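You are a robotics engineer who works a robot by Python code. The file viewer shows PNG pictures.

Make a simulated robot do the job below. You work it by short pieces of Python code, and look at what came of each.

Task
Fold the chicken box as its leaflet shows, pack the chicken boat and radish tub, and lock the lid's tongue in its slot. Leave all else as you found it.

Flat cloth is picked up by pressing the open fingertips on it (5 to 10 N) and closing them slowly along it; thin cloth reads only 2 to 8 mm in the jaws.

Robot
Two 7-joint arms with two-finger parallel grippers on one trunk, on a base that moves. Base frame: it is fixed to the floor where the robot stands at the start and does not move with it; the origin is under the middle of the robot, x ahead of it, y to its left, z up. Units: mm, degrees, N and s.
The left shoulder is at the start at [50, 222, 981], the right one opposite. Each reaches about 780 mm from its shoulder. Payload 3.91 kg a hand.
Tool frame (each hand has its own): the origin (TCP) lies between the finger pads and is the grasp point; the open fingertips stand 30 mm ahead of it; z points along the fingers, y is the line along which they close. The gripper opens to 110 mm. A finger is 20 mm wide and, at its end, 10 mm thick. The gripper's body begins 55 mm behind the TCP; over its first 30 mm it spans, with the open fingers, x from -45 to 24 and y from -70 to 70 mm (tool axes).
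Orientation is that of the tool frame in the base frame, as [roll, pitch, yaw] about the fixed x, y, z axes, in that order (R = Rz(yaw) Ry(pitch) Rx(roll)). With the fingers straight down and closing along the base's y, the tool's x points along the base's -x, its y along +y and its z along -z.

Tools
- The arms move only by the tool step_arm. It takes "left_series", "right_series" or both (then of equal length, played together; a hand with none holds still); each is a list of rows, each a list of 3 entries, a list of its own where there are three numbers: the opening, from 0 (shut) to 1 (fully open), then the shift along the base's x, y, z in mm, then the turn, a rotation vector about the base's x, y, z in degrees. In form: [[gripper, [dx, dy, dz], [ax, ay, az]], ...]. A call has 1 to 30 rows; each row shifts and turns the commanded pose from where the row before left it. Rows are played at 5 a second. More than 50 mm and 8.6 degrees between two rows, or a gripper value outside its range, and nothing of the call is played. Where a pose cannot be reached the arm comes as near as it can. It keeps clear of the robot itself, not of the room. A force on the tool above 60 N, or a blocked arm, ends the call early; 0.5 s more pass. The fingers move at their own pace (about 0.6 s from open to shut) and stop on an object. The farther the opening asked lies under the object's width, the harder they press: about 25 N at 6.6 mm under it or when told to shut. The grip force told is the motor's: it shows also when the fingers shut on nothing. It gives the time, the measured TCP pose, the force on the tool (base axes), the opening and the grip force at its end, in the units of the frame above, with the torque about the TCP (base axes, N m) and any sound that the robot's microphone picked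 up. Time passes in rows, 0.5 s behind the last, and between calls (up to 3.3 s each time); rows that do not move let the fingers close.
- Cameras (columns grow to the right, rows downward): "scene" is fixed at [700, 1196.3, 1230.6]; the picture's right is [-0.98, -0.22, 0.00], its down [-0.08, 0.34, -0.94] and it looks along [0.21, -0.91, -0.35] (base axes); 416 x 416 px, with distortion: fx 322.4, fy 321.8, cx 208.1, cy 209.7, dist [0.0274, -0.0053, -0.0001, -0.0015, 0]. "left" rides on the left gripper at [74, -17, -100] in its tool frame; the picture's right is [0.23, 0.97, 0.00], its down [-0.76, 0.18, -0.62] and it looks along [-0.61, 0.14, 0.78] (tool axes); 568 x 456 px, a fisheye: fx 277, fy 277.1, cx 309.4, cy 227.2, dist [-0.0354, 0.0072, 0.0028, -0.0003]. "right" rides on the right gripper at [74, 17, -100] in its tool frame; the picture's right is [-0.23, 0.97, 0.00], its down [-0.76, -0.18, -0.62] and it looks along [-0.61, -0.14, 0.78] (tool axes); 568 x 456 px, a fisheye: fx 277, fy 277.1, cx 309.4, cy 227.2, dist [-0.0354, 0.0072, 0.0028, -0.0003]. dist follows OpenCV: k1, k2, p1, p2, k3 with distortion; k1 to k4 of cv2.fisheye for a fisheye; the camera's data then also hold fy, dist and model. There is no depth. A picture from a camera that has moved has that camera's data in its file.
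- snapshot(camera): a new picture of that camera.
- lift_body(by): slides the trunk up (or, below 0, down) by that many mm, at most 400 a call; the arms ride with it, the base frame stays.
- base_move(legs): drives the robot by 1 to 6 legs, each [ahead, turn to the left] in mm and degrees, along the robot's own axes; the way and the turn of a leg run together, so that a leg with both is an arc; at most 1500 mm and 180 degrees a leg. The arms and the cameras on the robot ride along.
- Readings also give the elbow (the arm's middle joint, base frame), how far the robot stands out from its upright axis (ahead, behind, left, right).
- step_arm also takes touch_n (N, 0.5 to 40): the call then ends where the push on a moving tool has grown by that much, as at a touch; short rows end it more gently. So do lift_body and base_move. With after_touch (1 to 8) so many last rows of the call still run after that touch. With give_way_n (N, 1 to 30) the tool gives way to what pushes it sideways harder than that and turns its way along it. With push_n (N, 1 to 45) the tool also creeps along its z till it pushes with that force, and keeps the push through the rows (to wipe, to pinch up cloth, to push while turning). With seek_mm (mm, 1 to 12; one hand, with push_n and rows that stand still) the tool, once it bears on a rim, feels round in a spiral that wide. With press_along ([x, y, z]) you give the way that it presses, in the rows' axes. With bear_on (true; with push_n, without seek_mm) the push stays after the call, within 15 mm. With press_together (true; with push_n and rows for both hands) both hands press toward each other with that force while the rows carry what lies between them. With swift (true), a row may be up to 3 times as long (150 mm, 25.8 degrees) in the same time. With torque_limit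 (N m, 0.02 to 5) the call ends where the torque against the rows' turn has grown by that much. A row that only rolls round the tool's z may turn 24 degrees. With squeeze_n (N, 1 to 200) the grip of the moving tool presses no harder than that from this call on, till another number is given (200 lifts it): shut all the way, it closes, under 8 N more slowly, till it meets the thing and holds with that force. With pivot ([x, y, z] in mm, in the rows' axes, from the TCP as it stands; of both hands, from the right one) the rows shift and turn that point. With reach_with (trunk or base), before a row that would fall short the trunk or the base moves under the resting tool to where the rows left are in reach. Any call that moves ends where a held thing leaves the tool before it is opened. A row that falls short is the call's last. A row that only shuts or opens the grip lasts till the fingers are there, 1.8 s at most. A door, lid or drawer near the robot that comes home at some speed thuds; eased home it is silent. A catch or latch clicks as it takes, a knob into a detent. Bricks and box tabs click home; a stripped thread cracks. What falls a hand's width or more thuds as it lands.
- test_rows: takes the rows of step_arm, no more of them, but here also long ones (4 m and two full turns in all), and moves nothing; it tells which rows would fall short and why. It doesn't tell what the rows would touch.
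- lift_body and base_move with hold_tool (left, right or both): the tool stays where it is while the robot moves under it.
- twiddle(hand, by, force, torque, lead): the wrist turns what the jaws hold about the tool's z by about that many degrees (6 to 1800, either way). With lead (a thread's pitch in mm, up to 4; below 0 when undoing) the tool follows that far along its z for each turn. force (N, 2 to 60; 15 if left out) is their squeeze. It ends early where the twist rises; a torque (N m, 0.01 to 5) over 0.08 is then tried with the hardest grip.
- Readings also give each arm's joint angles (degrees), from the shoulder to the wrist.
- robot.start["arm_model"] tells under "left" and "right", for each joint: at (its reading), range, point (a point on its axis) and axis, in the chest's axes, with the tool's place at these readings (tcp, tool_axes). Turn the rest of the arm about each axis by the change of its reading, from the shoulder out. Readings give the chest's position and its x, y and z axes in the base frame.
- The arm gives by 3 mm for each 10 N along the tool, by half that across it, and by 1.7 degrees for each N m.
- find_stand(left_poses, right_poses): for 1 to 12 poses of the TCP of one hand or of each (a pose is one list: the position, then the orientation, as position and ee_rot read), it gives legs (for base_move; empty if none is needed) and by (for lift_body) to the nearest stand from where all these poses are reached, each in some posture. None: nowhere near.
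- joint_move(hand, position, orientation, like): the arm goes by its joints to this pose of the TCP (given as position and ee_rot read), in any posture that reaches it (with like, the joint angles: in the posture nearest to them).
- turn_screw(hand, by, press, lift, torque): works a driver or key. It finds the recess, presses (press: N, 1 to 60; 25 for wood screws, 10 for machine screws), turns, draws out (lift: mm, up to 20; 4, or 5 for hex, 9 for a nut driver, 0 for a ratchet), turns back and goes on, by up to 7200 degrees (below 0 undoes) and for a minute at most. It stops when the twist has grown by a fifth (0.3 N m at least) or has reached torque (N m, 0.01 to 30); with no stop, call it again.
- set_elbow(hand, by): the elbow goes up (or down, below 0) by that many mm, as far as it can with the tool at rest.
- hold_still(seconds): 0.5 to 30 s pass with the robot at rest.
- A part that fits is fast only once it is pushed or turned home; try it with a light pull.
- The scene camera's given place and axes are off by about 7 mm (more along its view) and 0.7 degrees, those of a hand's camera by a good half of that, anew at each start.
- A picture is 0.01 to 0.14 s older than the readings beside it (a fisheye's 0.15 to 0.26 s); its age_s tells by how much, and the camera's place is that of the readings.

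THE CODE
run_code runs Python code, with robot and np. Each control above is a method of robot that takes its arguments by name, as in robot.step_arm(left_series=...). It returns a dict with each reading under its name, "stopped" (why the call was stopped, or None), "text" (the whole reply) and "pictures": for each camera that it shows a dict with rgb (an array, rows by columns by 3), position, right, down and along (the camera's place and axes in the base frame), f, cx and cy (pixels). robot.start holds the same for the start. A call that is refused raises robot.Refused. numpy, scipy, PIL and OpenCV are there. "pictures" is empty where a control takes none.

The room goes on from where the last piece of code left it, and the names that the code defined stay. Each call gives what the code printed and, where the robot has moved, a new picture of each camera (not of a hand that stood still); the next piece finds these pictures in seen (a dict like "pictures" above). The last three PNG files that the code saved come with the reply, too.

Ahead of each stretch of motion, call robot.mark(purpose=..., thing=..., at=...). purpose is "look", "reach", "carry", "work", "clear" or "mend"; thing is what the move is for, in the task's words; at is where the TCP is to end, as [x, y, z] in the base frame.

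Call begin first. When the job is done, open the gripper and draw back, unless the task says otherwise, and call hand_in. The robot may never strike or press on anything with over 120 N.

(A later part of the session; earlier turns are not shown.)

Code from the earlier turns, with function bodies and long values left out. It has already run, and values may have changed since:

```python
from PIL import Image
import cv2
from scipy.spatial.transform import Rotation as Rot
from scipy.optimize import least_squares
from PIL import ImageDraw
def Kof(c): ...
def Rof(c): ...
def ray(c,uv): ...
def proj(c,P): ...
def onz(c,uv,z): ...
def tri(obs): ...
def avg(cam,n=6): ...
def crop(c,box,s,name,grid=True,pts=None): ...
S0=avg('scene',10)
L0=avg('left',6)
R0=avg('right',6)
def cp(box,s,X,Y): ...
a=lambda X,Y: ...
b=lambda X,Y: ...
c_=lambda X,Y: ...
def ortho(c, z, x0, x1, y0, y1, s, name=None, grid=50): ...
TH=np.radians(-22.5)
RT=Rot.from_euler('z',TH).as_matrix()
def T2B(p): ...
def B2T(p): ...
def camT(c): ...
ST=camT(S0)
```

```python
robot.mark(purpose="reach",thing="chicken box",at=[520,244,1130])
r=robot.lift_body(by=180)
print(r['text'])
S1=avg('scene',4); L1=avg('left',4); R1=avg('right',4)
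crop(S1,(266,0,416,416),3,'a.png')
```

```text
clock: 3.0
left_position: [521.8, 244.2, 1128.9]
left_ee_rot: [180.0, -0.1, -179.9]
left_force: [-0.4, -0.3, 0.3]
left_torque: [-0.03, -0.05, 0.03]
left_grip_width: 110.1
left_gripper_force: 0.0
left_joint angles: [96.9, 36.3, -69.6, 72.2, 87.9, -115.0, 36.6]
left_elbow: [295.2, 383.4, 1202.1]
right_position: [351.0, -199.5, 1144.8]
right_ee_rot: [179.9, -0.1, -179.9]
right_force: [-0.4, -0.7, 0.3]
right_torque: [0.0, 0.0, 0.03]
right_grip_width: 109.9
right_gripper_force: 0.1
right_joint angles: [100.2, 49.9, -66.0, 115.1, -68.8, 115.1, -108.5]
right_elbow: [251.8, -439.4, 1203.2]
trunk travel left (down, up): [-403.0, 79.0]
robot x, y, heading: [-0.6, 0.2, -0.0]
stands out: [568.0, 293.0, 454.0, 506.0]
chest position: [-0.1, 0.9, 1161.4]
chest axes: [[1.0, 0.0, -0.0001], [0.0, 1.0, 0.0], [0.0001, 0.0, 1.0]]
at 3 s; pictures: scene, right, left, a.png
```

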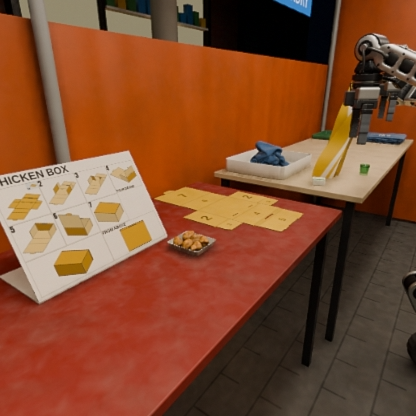

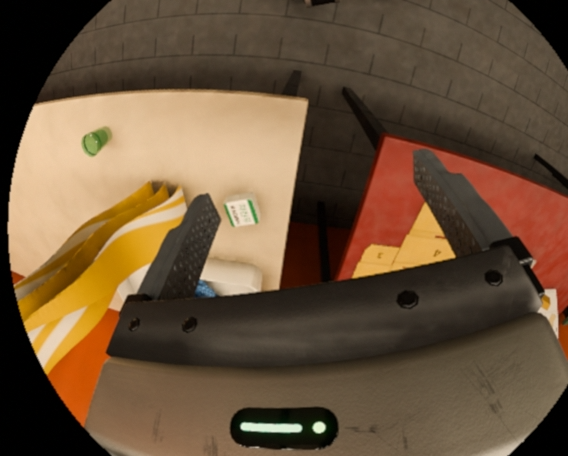

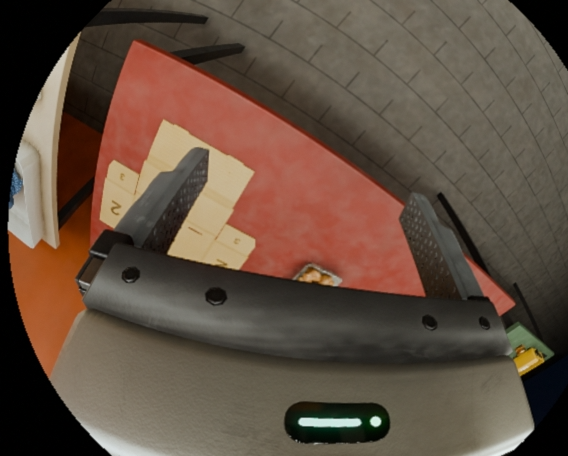

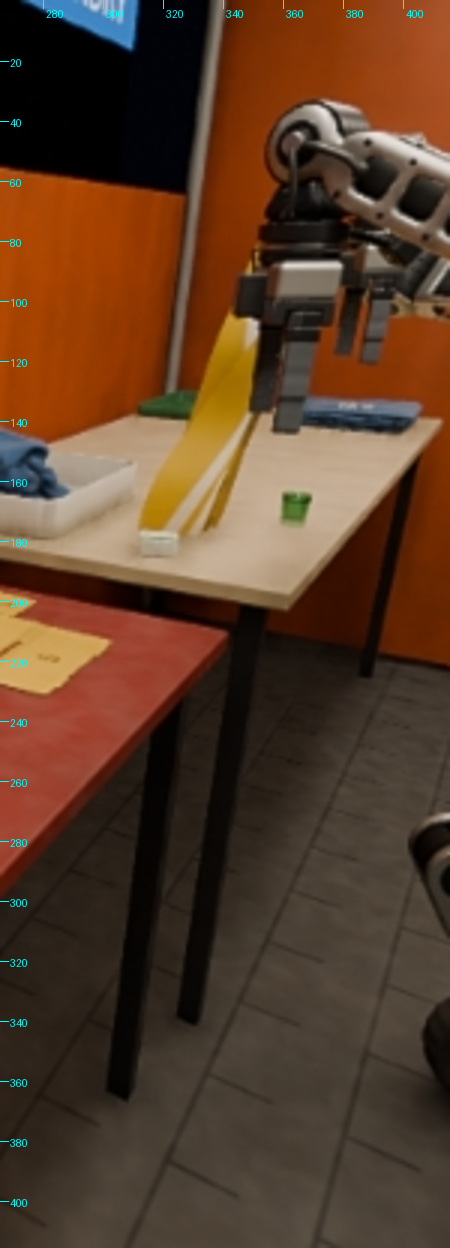

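```python
print('knee low',tri([(S0,(391,293)),(R0,(330,11))]))
print('knee high',tri([(S1,(402,280)),(R1,(323,4))]))
for y in (-150,-200,-250):
    d=ray(S1,(407,347))[0]; t=(y-S0['position'][1])/d[1]; print('wheel front',S0['position']+d*t)
AM=robot.start['arm_model']
def fk(h,q,full=False):
    m=AM[h]; R=np.eye(3); t=np.zeros(3); pts=[]
    for i in range(7):
        p=np.array(m['point'][i]); ax=np.array(m['axis'][i]); ax=ax/np.linalg.norm(ax)
        pts.append(R@p+t)
        Ri=Rot.from_rotvec(ax*np.radians(q[i]-m['at'][i])).as_matrix()
        t=t+R@(p-Ri@p); R=R@Ri
    P=R@np.array(m['tcp'])+t; Rt=R@np.array(m['tool_axes']).T
    return (P,Rt,pts) if full else (P,Rt)
print(fk('left',r['left_joint angles'])[0]+r['chest position'], r['left_position'])
ortho(camT(R1),797,350,950,-600,400,1.2,'a.png',50)
ortho(camT(L1),790,400,950,50,800,1.6,'b.png',50)
```

```text
knee low (array([ 202.1, -116.4,  410.1]), [5.1, 5.1])
knee high (array([ 168.8, -118.4,  477.6]), [2.0, 2.0])
wheel front [  69.3 -150.   115.2]
wheel front [  45.9 -200.    73.7]
wheel front [  22.5 -250.    32.3]
[ 520.3  245.  1129.5] [521.8, 244.2, 1128.9]
at 3 s; pictures: a.png, b.png
```

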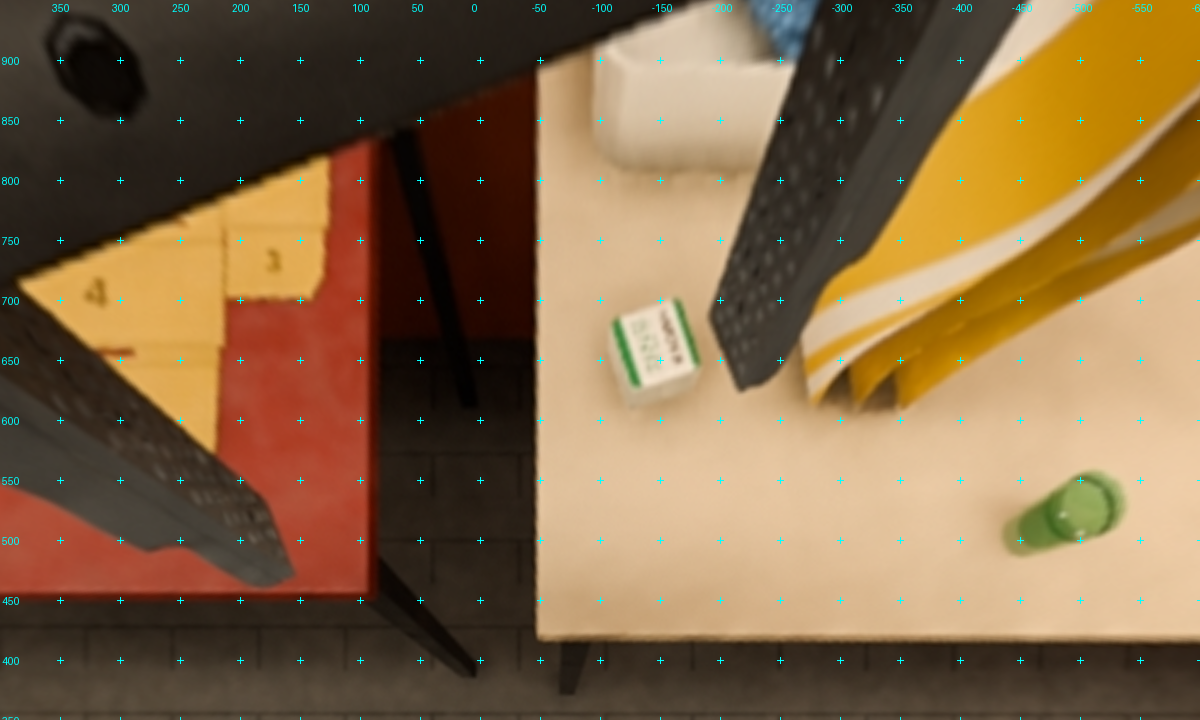

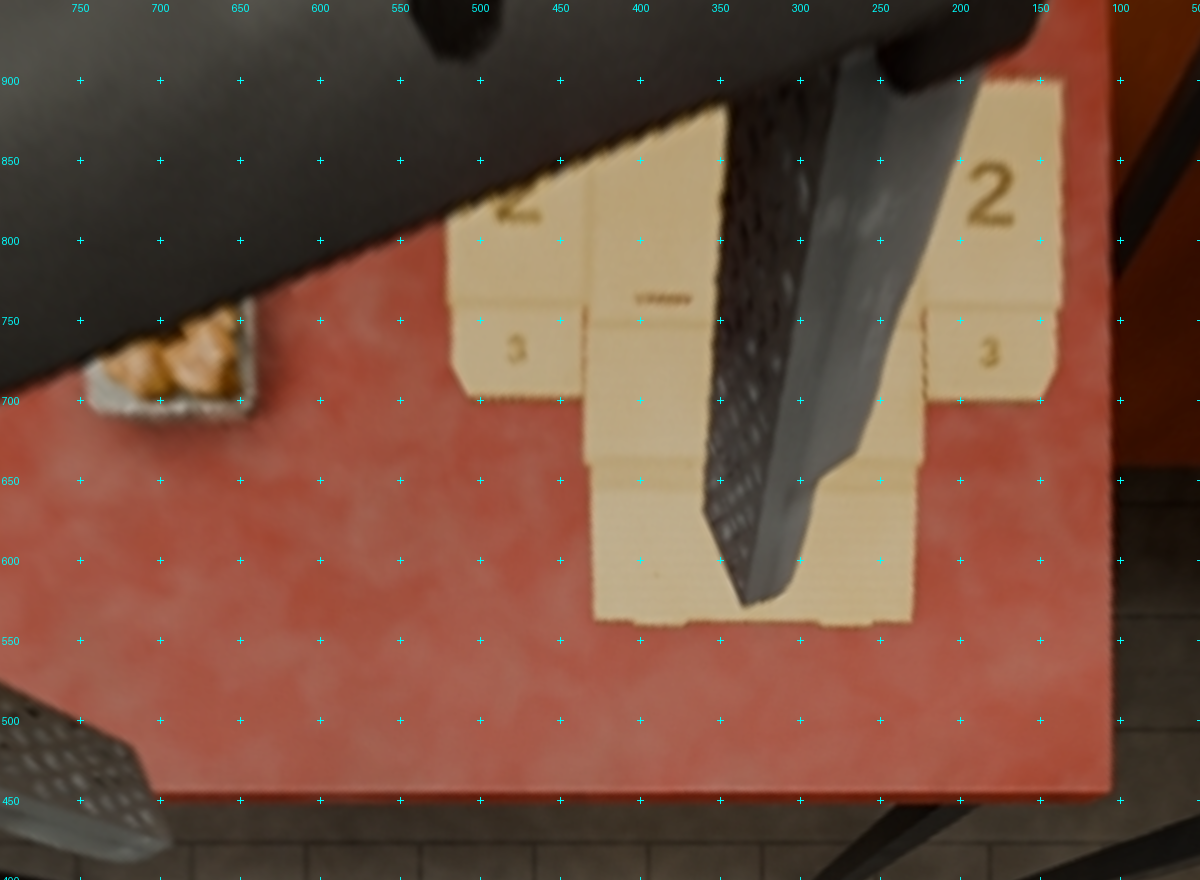

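```python
def legs_end(legs,st=(-0.6,0.2,0)):
    x,y,h=st; h=np.radians(h)
    for L,A in legs:
        A=np.radians(A); ch=L if abs(A)<1e-6 else 2*L/A*np.sin(A/2)
        x+=ch*np.cos(h+A/2); y+=ch*np.sin(h+A/2); h+=A
    return np.array([x,y,np.degrees(h)])
goal=T2B([235,315,0])[:2]
mk=lambda p:[[70,p[0]],[p[1],0],[70,-22.5-p[0]]]
s=least_squares(lambda p:legs_end(mk(p))[:2]-goal,[36,280]); legs=[[round(float(v),1) for v in l] for l in mk(s.x)]; print(legs)
robot.mark(purpose="reach",thing="chicken box",at=T2B([235+521,315+244,1129]).tolist())
r=robot.base_move(legs=legs)
print(r['text']); print(B2T(list(r['robot x, y, heading'][:2])+[0]))
```

```text
[[70.0, 39.0], [267.3, 0.0], [70.0, -61.5]]
clock: 9.8
left_position: [909.2, 240.2, 1131.2]
left_ee_rot: [-180.0, 0.0, 158.5]
left_force: [0.1, 0.4, 0.2]
left_torque: [0.0, -0.03, 0.0]
left_grip_width: 110.1
left_gripper_force: 0.1
left_joint angles: [96.9, 36.1, -69.5, 72.0, 87.8, -115.1, 36.5]
left_elbow: [751.1, 449.5, 1197.7]
right_position: [589.6, -110.4, 1146.0]
right_ee_rot: [179.9, 0.0, 158.5]
right_force: [0.2, -0.6, 0.4]
right_torque: [-0.02, 0.0, 0.0]
right_grip_width: 109.9
right_gripper_force: 0.0
right_joint angles: [100.2, 49.8, -65.8, 115.1, -68.8, 115.3, -108.5]
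right_elbow: [408.6, -295.3, 1206.5]
trunk travel left (down, up): [-404.0, 79.0]
robot x, y, heading: [335.3, 208.4, -21.7]
stands out: [569.0, 293.0, 453.0, 506.0]
chest position: [336.5, 205.1, 1161.5]
chest axes: [[0.9303, -0.3667, 0.0], [0.3667, 0.9303, -0.0001], [0.0, 0.0001, 1.0]]
[230.  320.9   0. ]
at 10 s; pictures: scene, right, left
```

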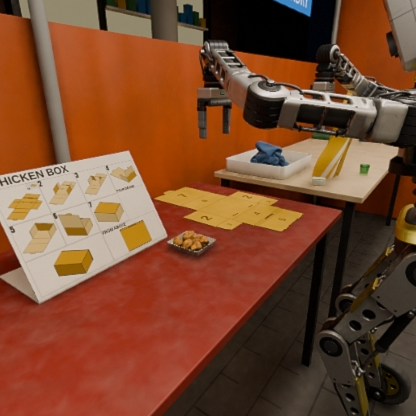

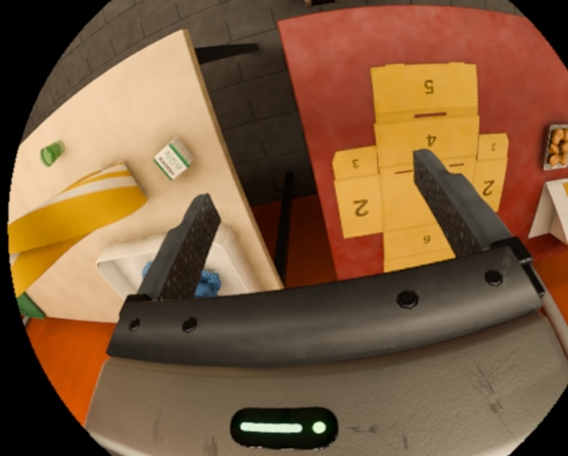

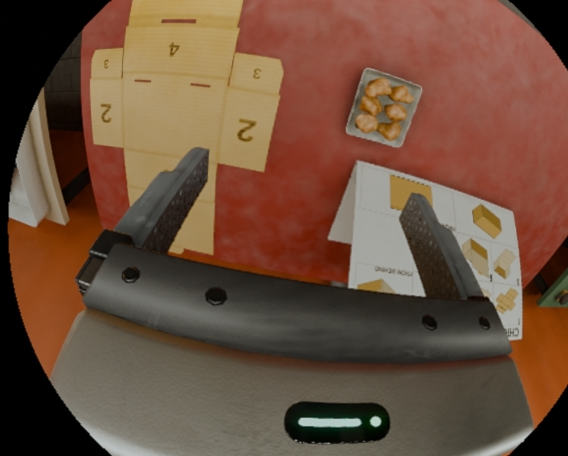

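```python
ST8=r
S2=avg('scene',4); L2=avg('left',6); R2=avg('right',6)
ortho(camT(R2),790,430,1050,80,580,2,'a.png',50)
ortho(camT(L2),790,600,1200,80,800,1.8,'b.png',50)
crop(S2,(180,0,416,416),3,'c.png')
```

```text
at 10 s; pictures: a.png, b.png, c.png
```

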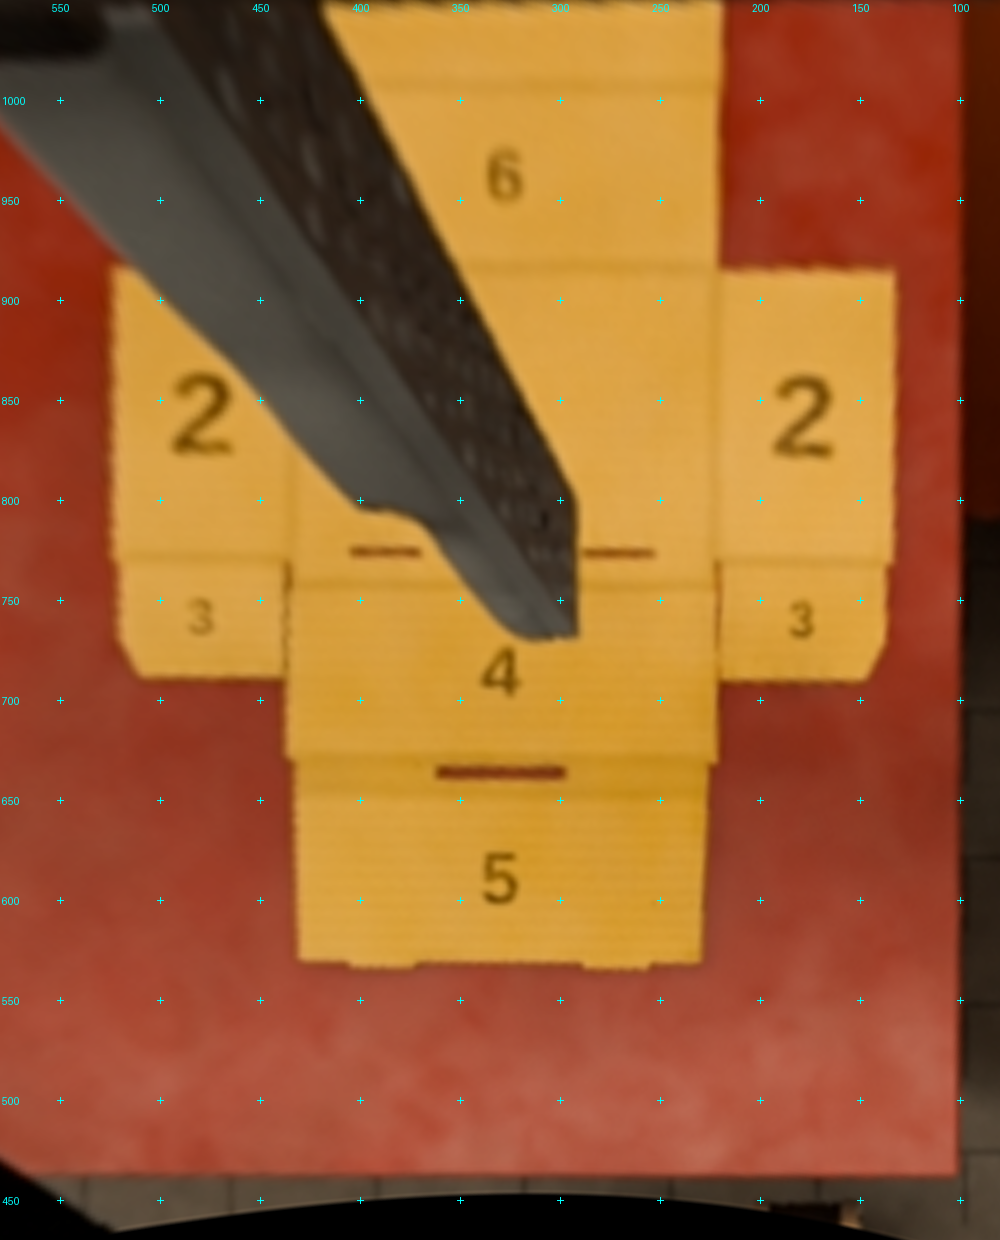

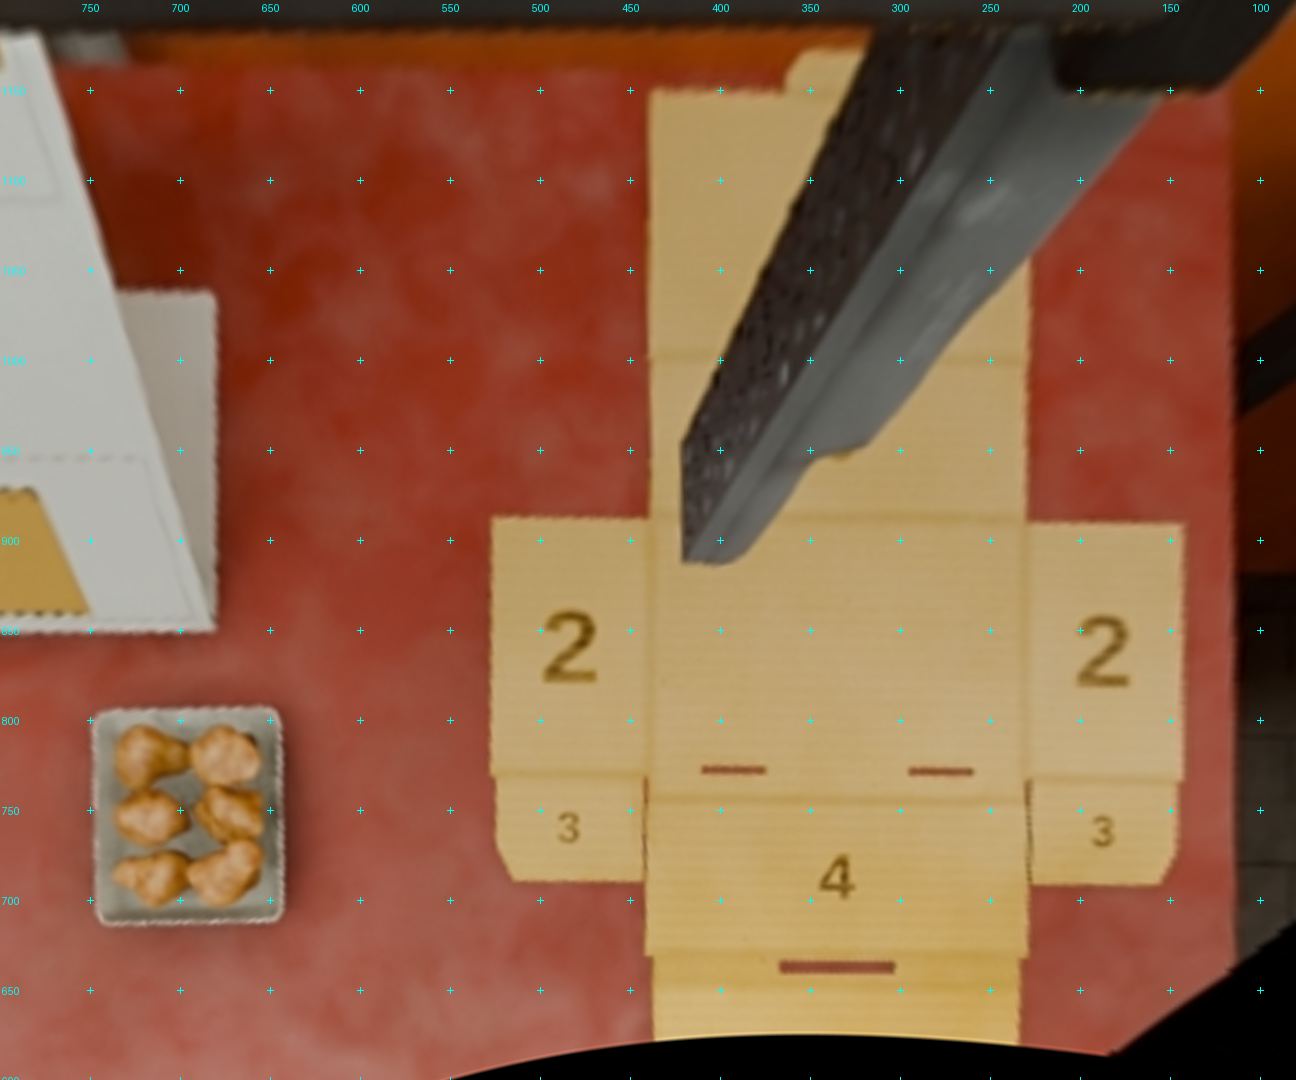

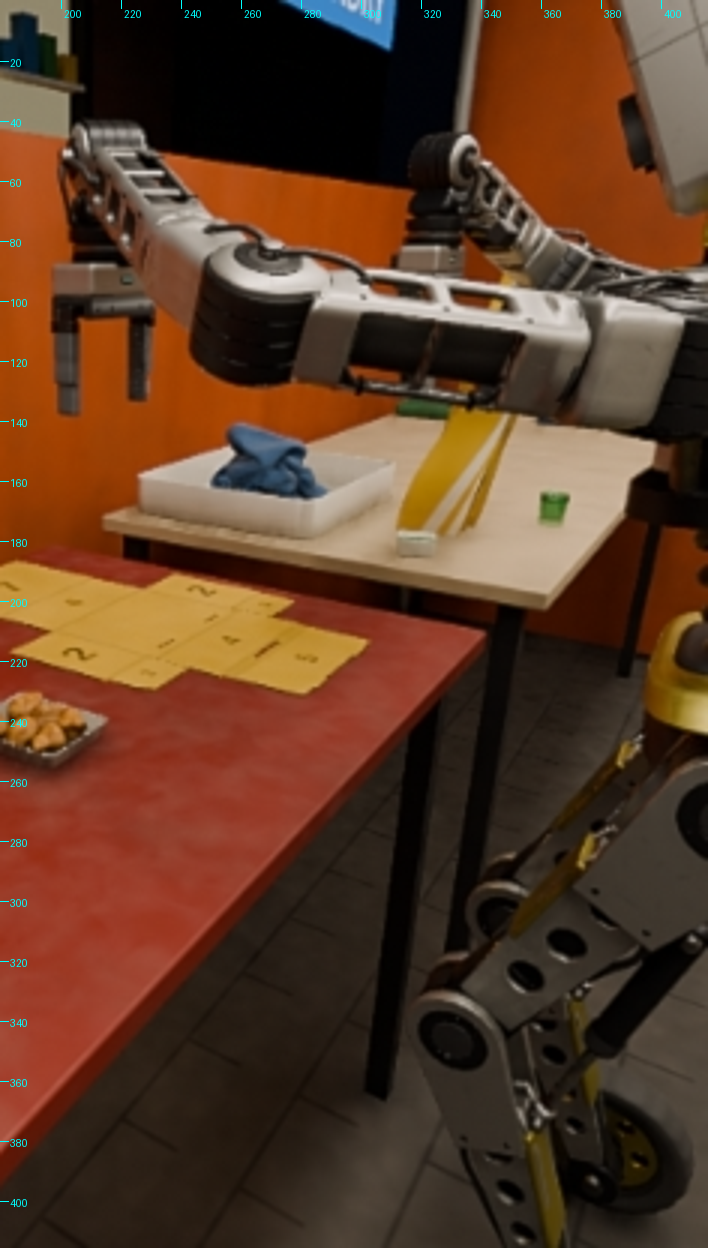

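```python
R00=np.diag([-1.,1,-1])
def Rx(a): return Rot.from_euler('x',a,degrees=True).as_matrix()
def Ry(a): return Rot.from_euler('y',a,degrees=True).as_matrix()
def Rz(a): return Rot.from_euler('z',a,degrees=True).as_matrix()
def ori(yaw=0,fwd=0,left=0):
    # fingers down, then yaw, then fingers lean to point forward(+u) / left(+v)
    return Rx(left)@Ry(-fwd)@Rz(yaw)@R00
def pose(h,r=None):
    r=r or ST8
    return B2T(r[h+'_position']), RT.T@Rot.from_euler('xyz',r[h+'_ee_rot'],degrees=True).as_matrix()
def tcp_for(pt,R,tool): return np.array(pt,float)-R@np.array(tool,float)
GR={'left':1.0,'right':1.0}
def dense(h,wps,start=None,blend=0):
    p,R=start or pose(h); g=GR[h]
    P=[p];Q=[R];G=[g]
    for w in wps:
        p2=np.array(w[0],float); R2=w[1] if w[1] is not None else R; g2=w[2] if len(w)>2 and w[2] is not None else g
        rv=Rot.from_matrix(R2@R.T).as_rotvec()
        n=max(1,int(max(np.linalg.norm(p2-p),np.degrees(np.linalg.norm(rv))*4,abs(g2-g)*40)))
        for i in range(1,n+1):
            t=i/n; P.append(p+(p2-p)*t); Q.append(Rot.from_rotvec(rv*t).as_matrix()@R); G.append(g+(g2-g)*t)
        p,R,g=p2,R2,g2
    P=np.array(P)
    if blend:
        P2=P.copy()
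        for i in range(len(P)):
            k=min(blend,i,len(P)-1-i); P2[i]=P[i-k:i+k+1].mean(0)
        P=P2
    return P,Rot.from_matrix(np.array(Q)),np.array(G)
def cost(D,v,w):
    P,Q,G=D
    c=np.maximum.reduce([np.linalg.norm(np.diff(P,axis=0),axis=1)/v,np.degrees((Q[1:]*Q[:-1].inv()).magnitude())/w,np.abs(np.diff(G))/0.3])
    return np.r_[0,np.cumsum(c+1e-9)]
def sample(D,s,n,ease=True):
    P,Q,G=D
    wgt=np.ones(n)
    if ease and n>=4: wgt[0]=wgt[-1]=0.5
    t=np.r_[0,np.cumsum(wgt)]/wgt.sum()*s[-1]
    from scipy.spatial.transform import Slerp
    t=np.clip(t,0,s[-1])
    p=np.stack([np.interp(t,s,P[:,k]) for k in range(3)],1); q=Slerp(s,Q)(t); g=np.interp(t,s,G)
    return [[float(np.clip(g[i+1],0,1)),T2B(p[i+1]-p[i]).round(3).tolist(),T2B((q[i+1]*q[i].inv()).as_rotvec(degrees=True)).round(3).tolist()] for i in range(n)]
def plan(left=None,right=None,v=35,w=7.5,blend=0,n=None,tail=0,starts={}):
    Ds={h:dense(h,x,starts.get(h),blend) for h,x in (('left',left),('right',right)) if x}
    ss={h:cost(D,v,w) for h,D in Ds.items()}
    m=int(np.ceil(max(s[-1] for s in ss.values())))
    n=n or (m+1 if m>=3 else max(m,1))
    out={}
    for h in Ds:
        rows=sample(Ds[h],ss[h],n); rows+= [[rows[-1][0],[0,0,0],[0,0,0]]]*tail
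        out[h+'_series']=rows
    return out
LOG=[]
def show(r):
    for h in ('left','right'):
        p,R=pose(h,r)
        print(h,'tcp',p,'tip',p+R[:,2]*30,'z',np.round(R[:,2],3).tolist(),'y',np.round(R[:,1],3).tolist(),'F',B2T(r[h+'_force']),'T',np.round(B2T(r[h+'_torque']),2).tolist(),'w',r[h+'_grip_width'],'gf',r[h+'_gripper_force'],'q',r[h+'_joint angles'])
    known=('clock','left_','right_','trunk travel','robot x','stands out','chest ')
    print('stopped:',r['stopped'],'| chest',B2T(r['chest position']),'|',[l for l in r['text'].split('\n') if not l.startswith(known) or 'mean' in l])
def go(rows,**kw):
    global ST8
    r=robot.step_arm(**rows,**kw); ST8=r; LOG.append(r)
    for h in ('left','right'):
        if h+'_series' in rows: GR[h]=rows[h+'_series'][-1][0]
    show(r); return r
def test(rows): 
    print({k:len(v) for k,v in rows.items()}, robot.test_rows(**rows)['text'])
RLh=ori(0,10); RRs=ori(-90,0,45)
pl=plan(left=[(tcp_for([800,352,880],RLh,[0,0,30]),RLh,0.5),(tcp_for([800,352,806],RLh,[0,0,30]),RLh,0.5)],
        right=[(tcp_for([700,60,850],RRs,[0,0,30]),RRs,0.3)],blend=50)
test(pl)
```

```text
{'left_series': 15, 'right_series': 15} every row is in reach
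at 10 s; pictures: scene
```

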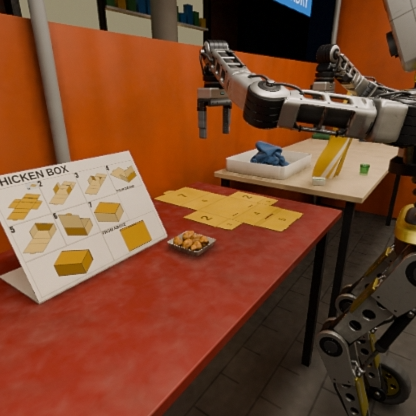

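```python
pl=plan(left=[(tcp_for([800,352,880],RLh,[0,0,30]),RLh,0.5),(tcp_for([800,352,806],RLh,[0,0,30]),RLh,0.5)],
        right=[(tcp_for([700,40,835],RRs,[0,0,30]),RRs,0.3)],blend=50)
robot.mark(purpose="reach",thing="chicken box",at=T2B([795,352,820]).tolist())
r=go(pl)
S3=avg('scene',3); L3=avg('left',4); R3=avg('right',4)
```

```text
left tcp [794.8 352.8 834.4] tip [799.9 352.7 804.8] z [0.17, -0.002, -0.985] y [0.002, 1.0, -0.002] F [-1.5  0.1  0.9] T [-0.01, -0.0, 0.0] w 55.1 gf 0.1 q [74.8, 5.4, -92.2, 54.5, 71.8, -72.0, 51.3]
right tcp [696.3  19.8 855.1] tip [696.4  41.1 834. ] z [0.002, 0.71, -0.705] y [1.0, -0.001, 0.002] F [-0.9 -0.5 -0.1] T [0.03, 0.02, -0.03] w 32.8 gf 0.0 q [61.4, 62.2, -81.4, 73.5, -49.6, 67.2, -95.8]
stopped: None | chest [ 232.3  318.2 1161.9] | ["left joints allow a turn about the tool's z of: [220.0, -120.0]", "right joints allow a turn about the tool's z of: [290.0, -80.0]"]
at 13 s; pictures: scene, right, left
```

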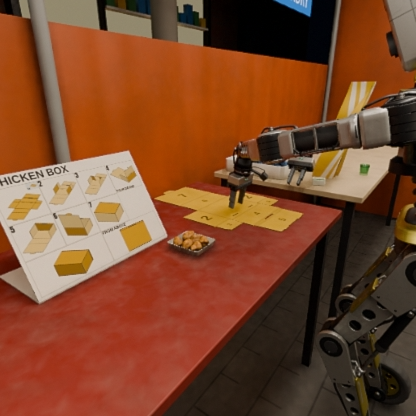

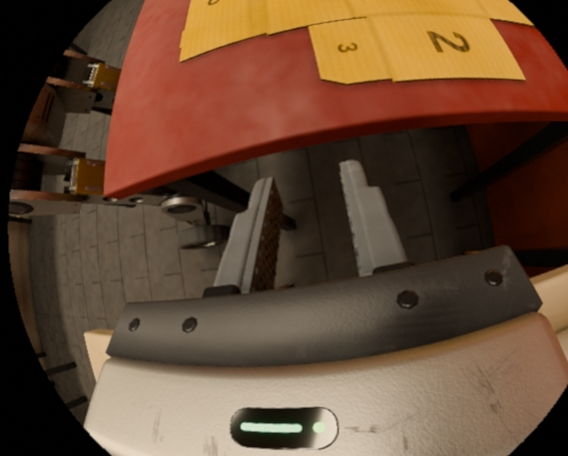

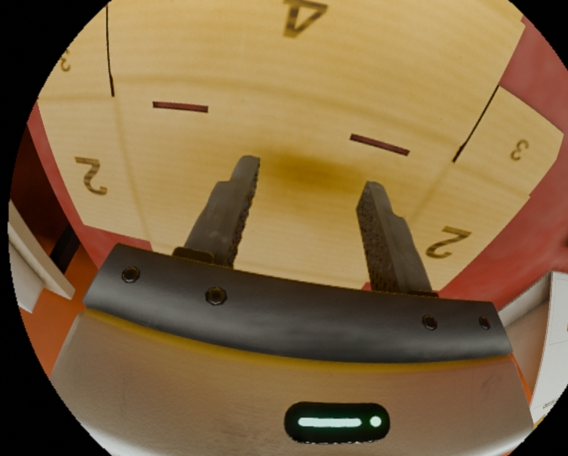

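```python
crop(L3,(90,50,290,250),6,'a.png')
crop(L3,(330,60,568,260),5,'b.png')
crop(R3,(170,0,540,210),3.5,'c.png')
```

```text
at 13 s; pictures: a.png, b.png, c.png
```

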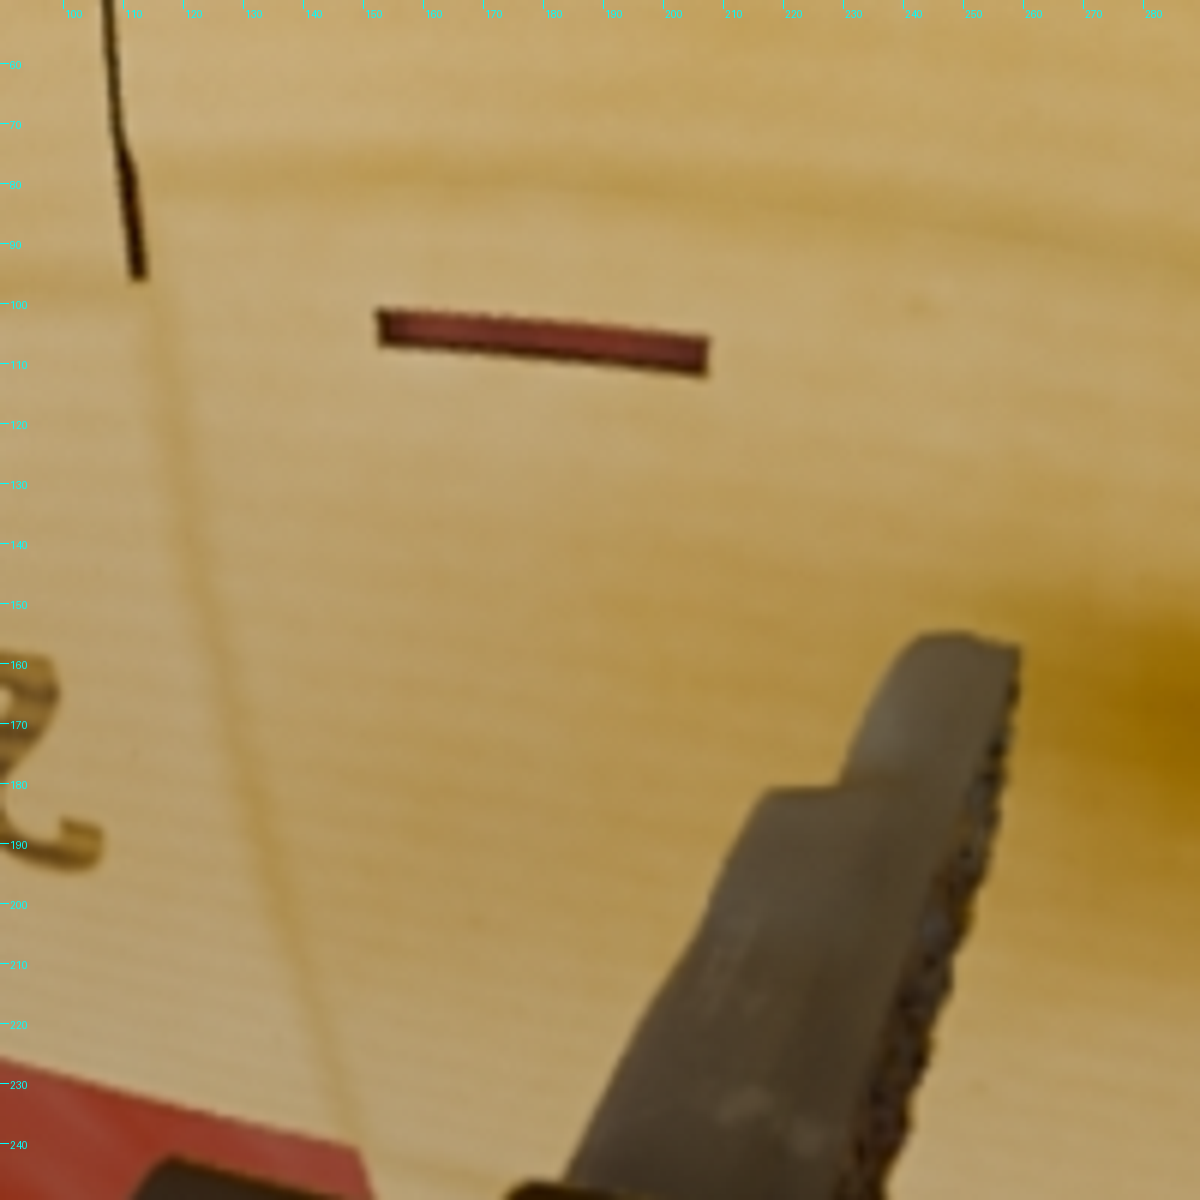

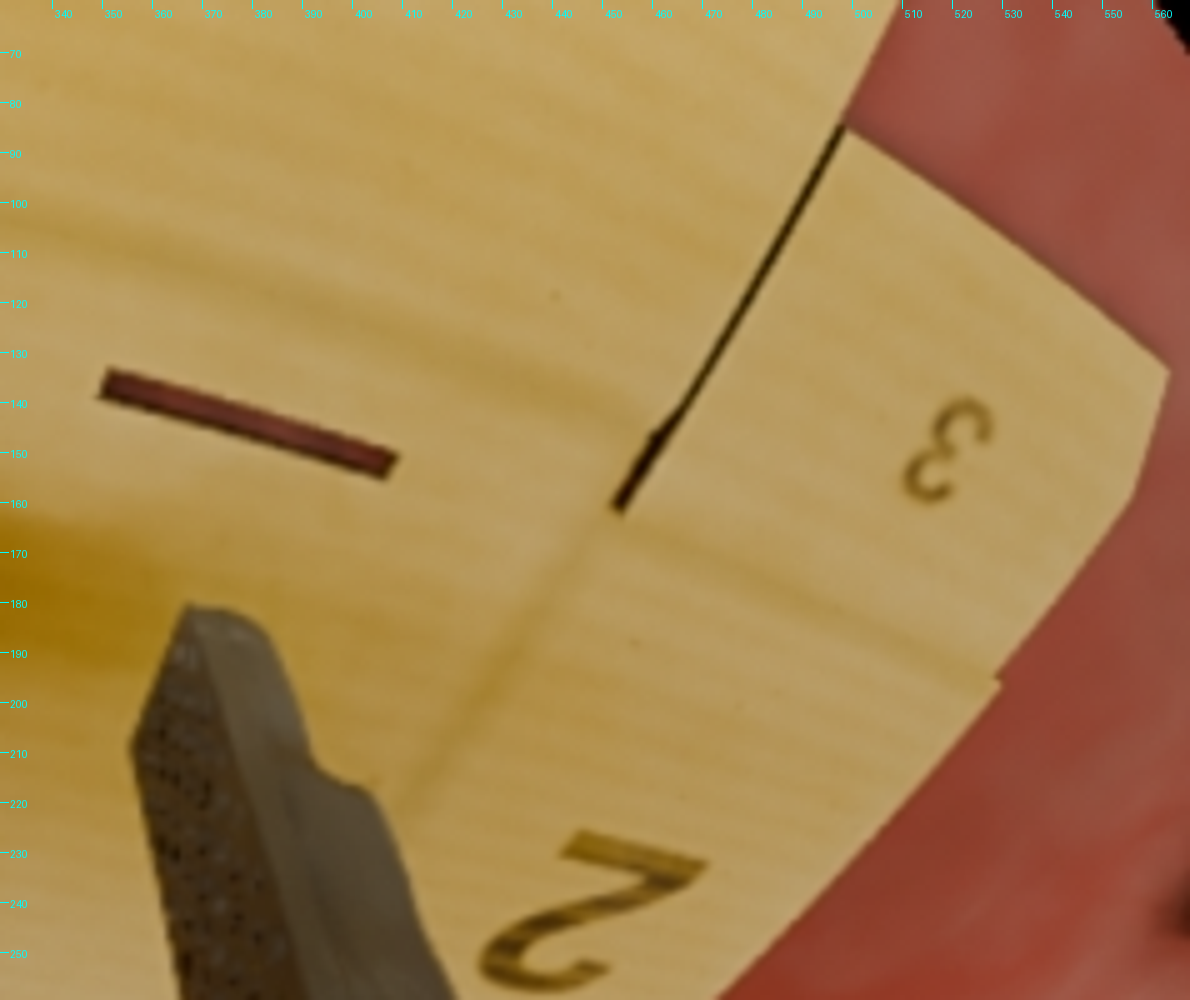

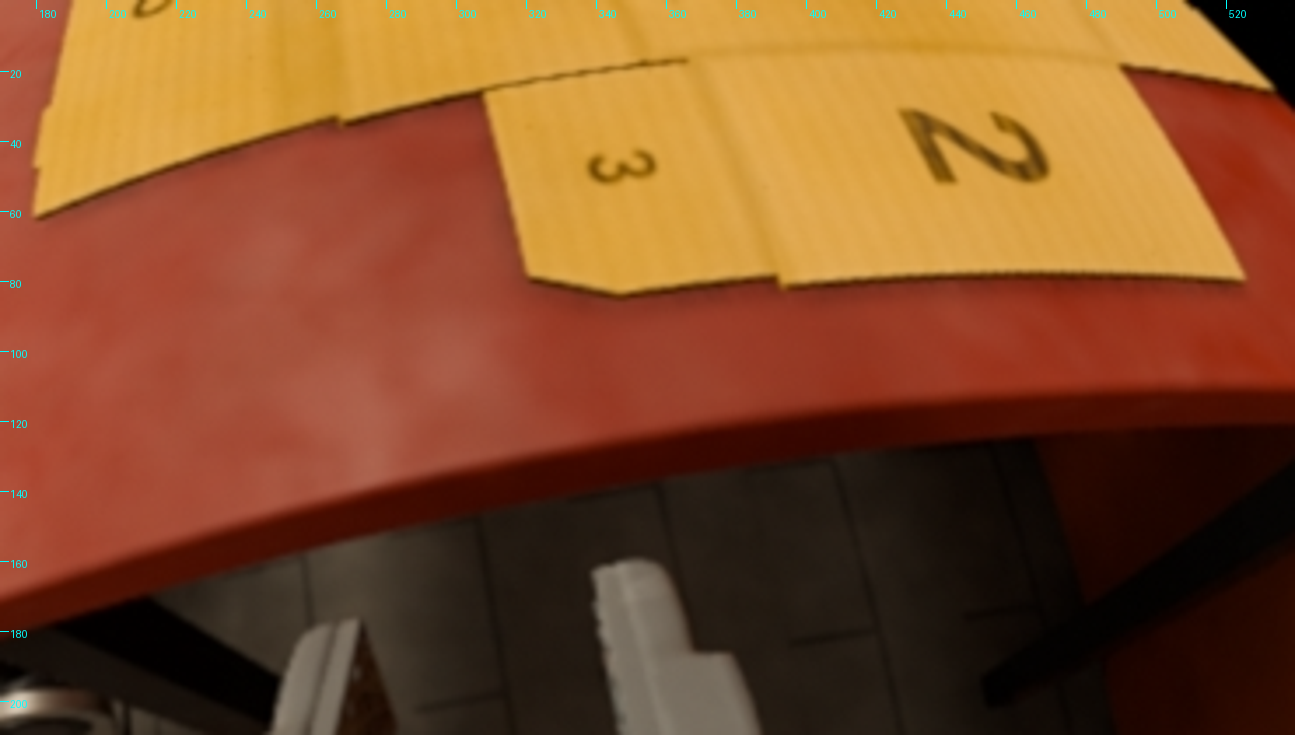

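```python
from scipy.ndimage import map_coordinates
dims0=dict(Ws=196,D=160,e1=-47,We=193.5,w4=108,w5a=104,w5b=101,l5=188,s0=14.5,s1=18.5,sb0=41,sb1=76,t0=-97,t1=-90.5,tb=32,w6=107,Lend=400)
DK=list(dims0)
def edges(d):
    E=[((20,d['Ws']),(152,d['Ws']),(0,1)),((d['D'],115),(d['D'],190),(1,0)),((d['e1'],115),(d['e1'],178),(-1,0)),((-20,d['We']),(6,d['We']),(0,1)),
       ((-82,d['w4']),(-53,d['w4']),(0,1)),((-108,d['w5a']),(-182,d['w5b']),(0,1)),((-d['l5'],0),(-d['l5'],36),(-1,0)),((-d['l5'],81),(-d['l5'],96),(-1,0)),
       ((d['s0'],46),(d['s0'],71),(1,0)),((d['s1'],46),(d['s1'],71),(-1,0)),((16.3,d['sb0']),(16.7,d['sb0']),(0,1)),((16.3,d['sb1']),(16.7,d['sb1']),(0,-1)),
       ((d['t0'],0),(d['t0'],27),(1,0)),((d['t1'],0),(d['t1'],27),(-1,0)),((-94,d['tb']),(-93.5,d['tb']),(0,-1)),
       ((168,d['w6']),(240,d['w6']),(0,1)),((255,d['w6']),(385,d['w6']),(0,1)),((d['Lend'],40),(d['Lend'],100),(1,0))]
    P=[];N=[];I=[]
    for k,(p,q,n) in enumerate(E):
        m=[10,7,6,3,3,7,4,2,3,3,1,1,3,3,1,6,8,5][k]
        for sg in (1,-1):
            for t in (np.linspace(0,1,m) if m>1 else [.5]):
                x=np.array(p)*(1-t)+np.array(q)*t; P.append([x[0],x[1]*sg,0]); N.append([n[0],n[1]*sg,0]); I.append(k)
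    return np.array(P,float),np.array(N,float),np.array(I)
def corr(c,m):
    d=dict(c); R=Rof(c); d['position']=c['position']+R@m[:3]; R=R@Rot.from_rotvec(m[3:6],degrees=True).as_matrix()
    d['right'],d['down'],d['along']=R.T; return d
views=[('left',L2,0),('right',R2,0),('left',L3,0),('right',R3,0),('left',L0,1),('left',L1,1),('right',R1,1)]
def unpack(x):
    return dict(zip(DK,x[:len(DK)])),x[17:21],{'left':x[21:27],'right':x[27:33]},x[33:36]
def place(P,bp): return P@Rz(bp[3]).T+bp[:3]
def vcam(v,M,od):
    c=corr(camT(v[1]),M[v[0]])
    if v[2]:
        R=Rz(od[2]); o=np.array([750,330,0.])
        c['position']=R@(c['position']-o)+o+[od[0],od[1],0]
        for k in ('right','down','along'): c[k]=R@c[k]
    return c
def detect(c,Pw,Nw,rng):
    uv=proj(c,Pw); T=np.cross(Nw,[0,0,1.]); t=proj(c,Pw+T)-uv; t/=np.linalg.norm(t,axis=1,keepdims=True)
    n=np.c_[-t[:,1],t[:,0]]; n*=np.sign(((proj(c,Pw+Nw)-uv)*n).sum(1))[:,None]
    im=c['rgb'].astype(float); out=[]
    s=np.arange(-rng-3,rng+3.01,.25)
    for i in range(len(uv)):
        q=uv[i]+s[:,None]*n[i]
        if q[:,0].min()<2 or q[:,1].min()<2 or q[:,0].max()>im.shape[1]-3 or q[:,1].max()>im.shape[0]-3: continue
        col=np.stack([map_coordinates(im[...,k],[q[:,1],q[:,0]],order=1) for k in range(3)],1)
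        g=col[:,1]; dg=g[:-4]-g[4:]; j=np.argmax(dg[10:-10])+12
        ci=col[j-10]; co=col[j+8]
        if not(ci[1]>120 and ci[0]>ci[2]+45 and ci[1]>0.62*ci[0] and co[0]>1.35*co[1] and co[0]>50): continue
        w=np.clip(dg[j-2-5:j-2+6],0,None)**2; sj=(s[j-5:j+6]*w).sum()/w.sum()
        out.append((i,uv[i]+sj*n[i],n[i]))
    return out
x0=np.r_[[dims0[k] for k in DK],758,332,786,0,np.zeros(12),8,3,0]
sig=np.r_[np.full(17,4.),20,20,20,3,[2.5]*3,[.3]*3,[2.5]*3,[.3]*3,10,10,1]; sig[8]=sig[9]=.3
x=x0.copy()
for rng in (6,3,2):
    d,bp,M,od=unpack(x); P,N,I=edges(d)
    obs=[detect(vcam(v,M,od),place(P,bp),N@Rz(bp[3]).T,rng) for v in views]
    def res(x):
        d,bp,M,od=unpack(x); P,N,I=edges(d); Pw=place(P,bp); R=[]
        for v,o in zip(views,obs):
            uv=proj(vcam(v,M,od),Pw[[k[0] for k in o]]); R.append(((uv-np.array([k[1] for k in o]))*np.array([k[2] for k in o])).sum(1)/.5)
        return np.r_[np.concatenate(R),(x-x0)/sig]
    s=least_squares(res,x,loss='soft_l1'); x=s.x
    print([len(o) for o in obs],np.median(np.abs(s.fun[:-36]))*.5)
DIM,BP,MNT,od=unpack(x)
print({k:round(v,1) for k,v in DIM.items()}); print(BP.round(2).tolist(),{k:v.round(2).tolist() for k,v in MNT.items()},od)
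def cT(h,c): return corr(camT(c),MNT[h]) if h in MNT else camT(c)
ortho(cT('left',L3),BP[2],680,930,120,540,3,'a.png',20)
ortho(cT('right',R2),BP[2],430,1050,-250,580,1.5,'b.png',50)
```

```text
[116, 116, 57, 49, 43, 69, 30] 0.14967949915693002
[118, 116, 58, 49, 43, 68, 30] 0.13751141631287
[118, 116, 58, 50, 43, 68, 31] 0.13403702679710544
{'Ws': np.float64(196.4), 'D': np.float64(158.9), 'e1': np.float64(-46.7), 'We': np.float64(192.8), 'w4': np.float64(108.2), 'w5a': np.float64(103.7), 'w5b': np.float64(101.1), 'l5': np.float64(188.9), 's0': np.float64(14.3), 's1': np.float64(18.7), 'sb0': np.float64(40.5), 'sb1': np.float64(76.9), 't0': np.float64(-97.5), 't1': np.float64(-90.7), 'tb': np.float64(32.7), 'w6': np.float64(107.4), 'Lend': np.float64(403.4)}
[759.2, 328.78, 784.96, -0.1] {'left': [0.38, -1.64, -0.9, -0.36, -0.2, -0.48], 'right': [-3.05, 1.49, 4.52, 0.12, 0.35, -0.33]} [ 1.5  0.9 -0. ]
at 13 s; pictures: a.png, b.png
```

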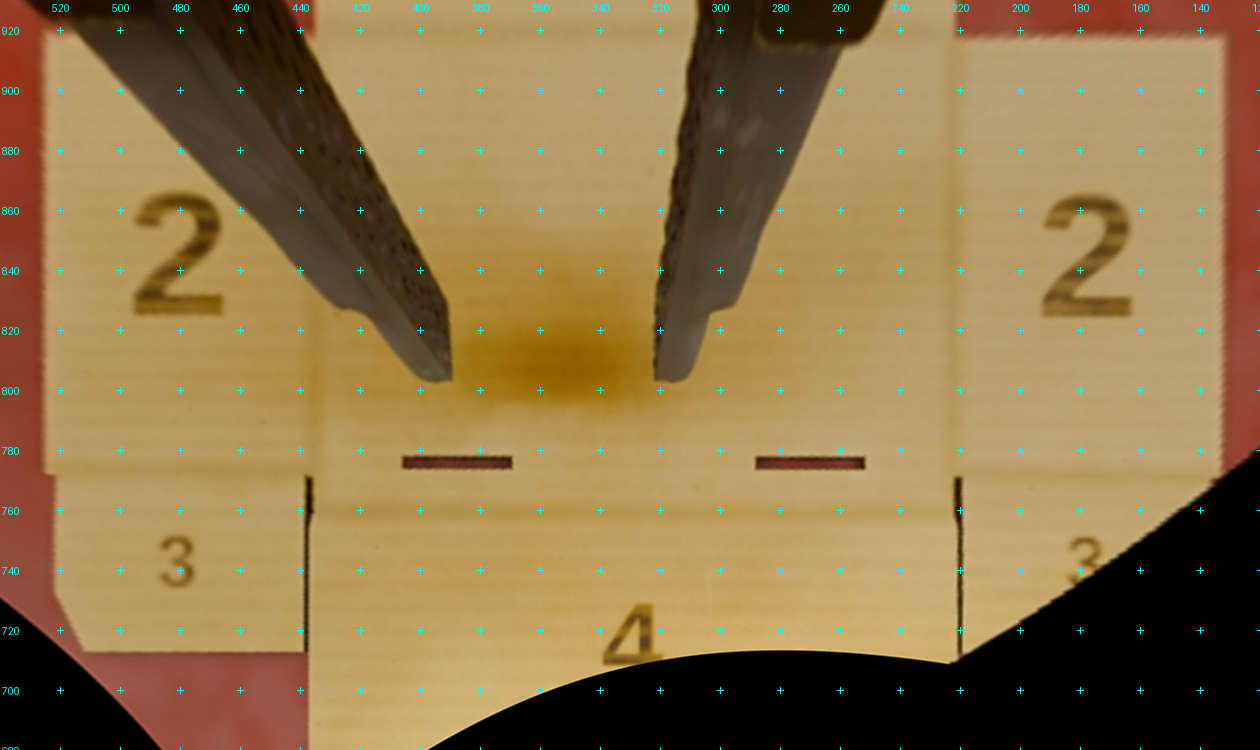

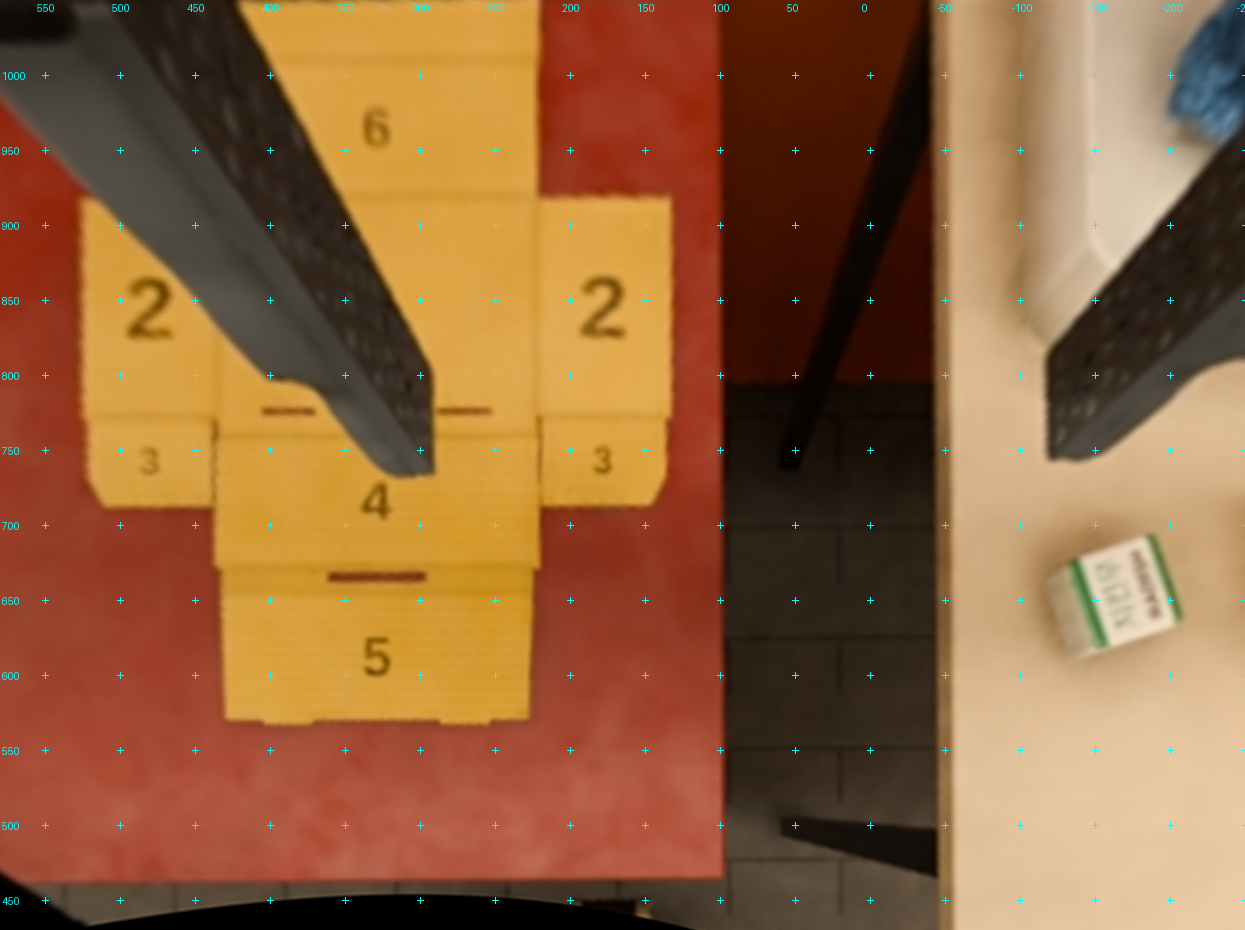

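```python
def rel(h,d,n,g=None,tail=0):
    g=GR[h] if g is None else g
    return {h+'_series':[[g,(T2B(d)/n).tolist(),[0,0,0]]]*n+[[g,[0,0,0],[0,0,0]]]*tail}
robot.mark(purpose="reach",thing="chicken box",at=T2B([795,352,815]).tolist())
r=go(rel('left',[0,0,-24],8),touch_n=3)
if B2T(r['left_force'])[2]>2:
    p,R=pose('left')
    robot.mark(purpose="work",thing="chicken box",at=T2B(p+[-160,-60,0]).tolist())
    pl=plan(left=[(p+[-160,-60,0],None)],v=20,tail=2)
    pl['left_series']=[[0.5,[0,0,0],[0,0,0]]]*2+pl['left_series']
    r=go(pl,push_n=10,press_along=[0,0,-1],bear_on=True)
```

```text
left tcp [794.6 353.  814.7] tip [799.7 353.  785.1] z [0.17, -0.002, -0.985] y [0.002, 1.0, -0.002] F [0.2 0.1 0.8] T [-0.02, -0.03, -0.02] w 55.1 gf 0.0 q [72.7, 4.4, -92.4, 52.1, 70.6, -70.1, 50.4]
right tcp [696.2  19.7 855.1] tip [696.2  40.9 833.9] z [0.003, 0.706, -0.708] y [1.0, -0.0, 0.004] F [ 0.  -0.1  0.2] T [0.02, -0.03, 0.0] w 32.8 gf 0.0 q [61.4, 62.3, -81.4, 73.7, -49.8, 67.1, -95.8]
stopped: stopped in row 8 (left hand): the force on the tool changed by as much as was asked; the commanded pose now lies on the row's line, as far along as the tool got | chest [ 232.3  318.2 1161.8] | ["left joints allow a turn about the tool's z of: [220.0, -130.0]", "stopped in row 8 (left hand): the force on the tool changed by as much as was asked; the commanded pose now lies on the row's line, as far along as the tool got"]
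at 15 s; pictures: scene, left
```

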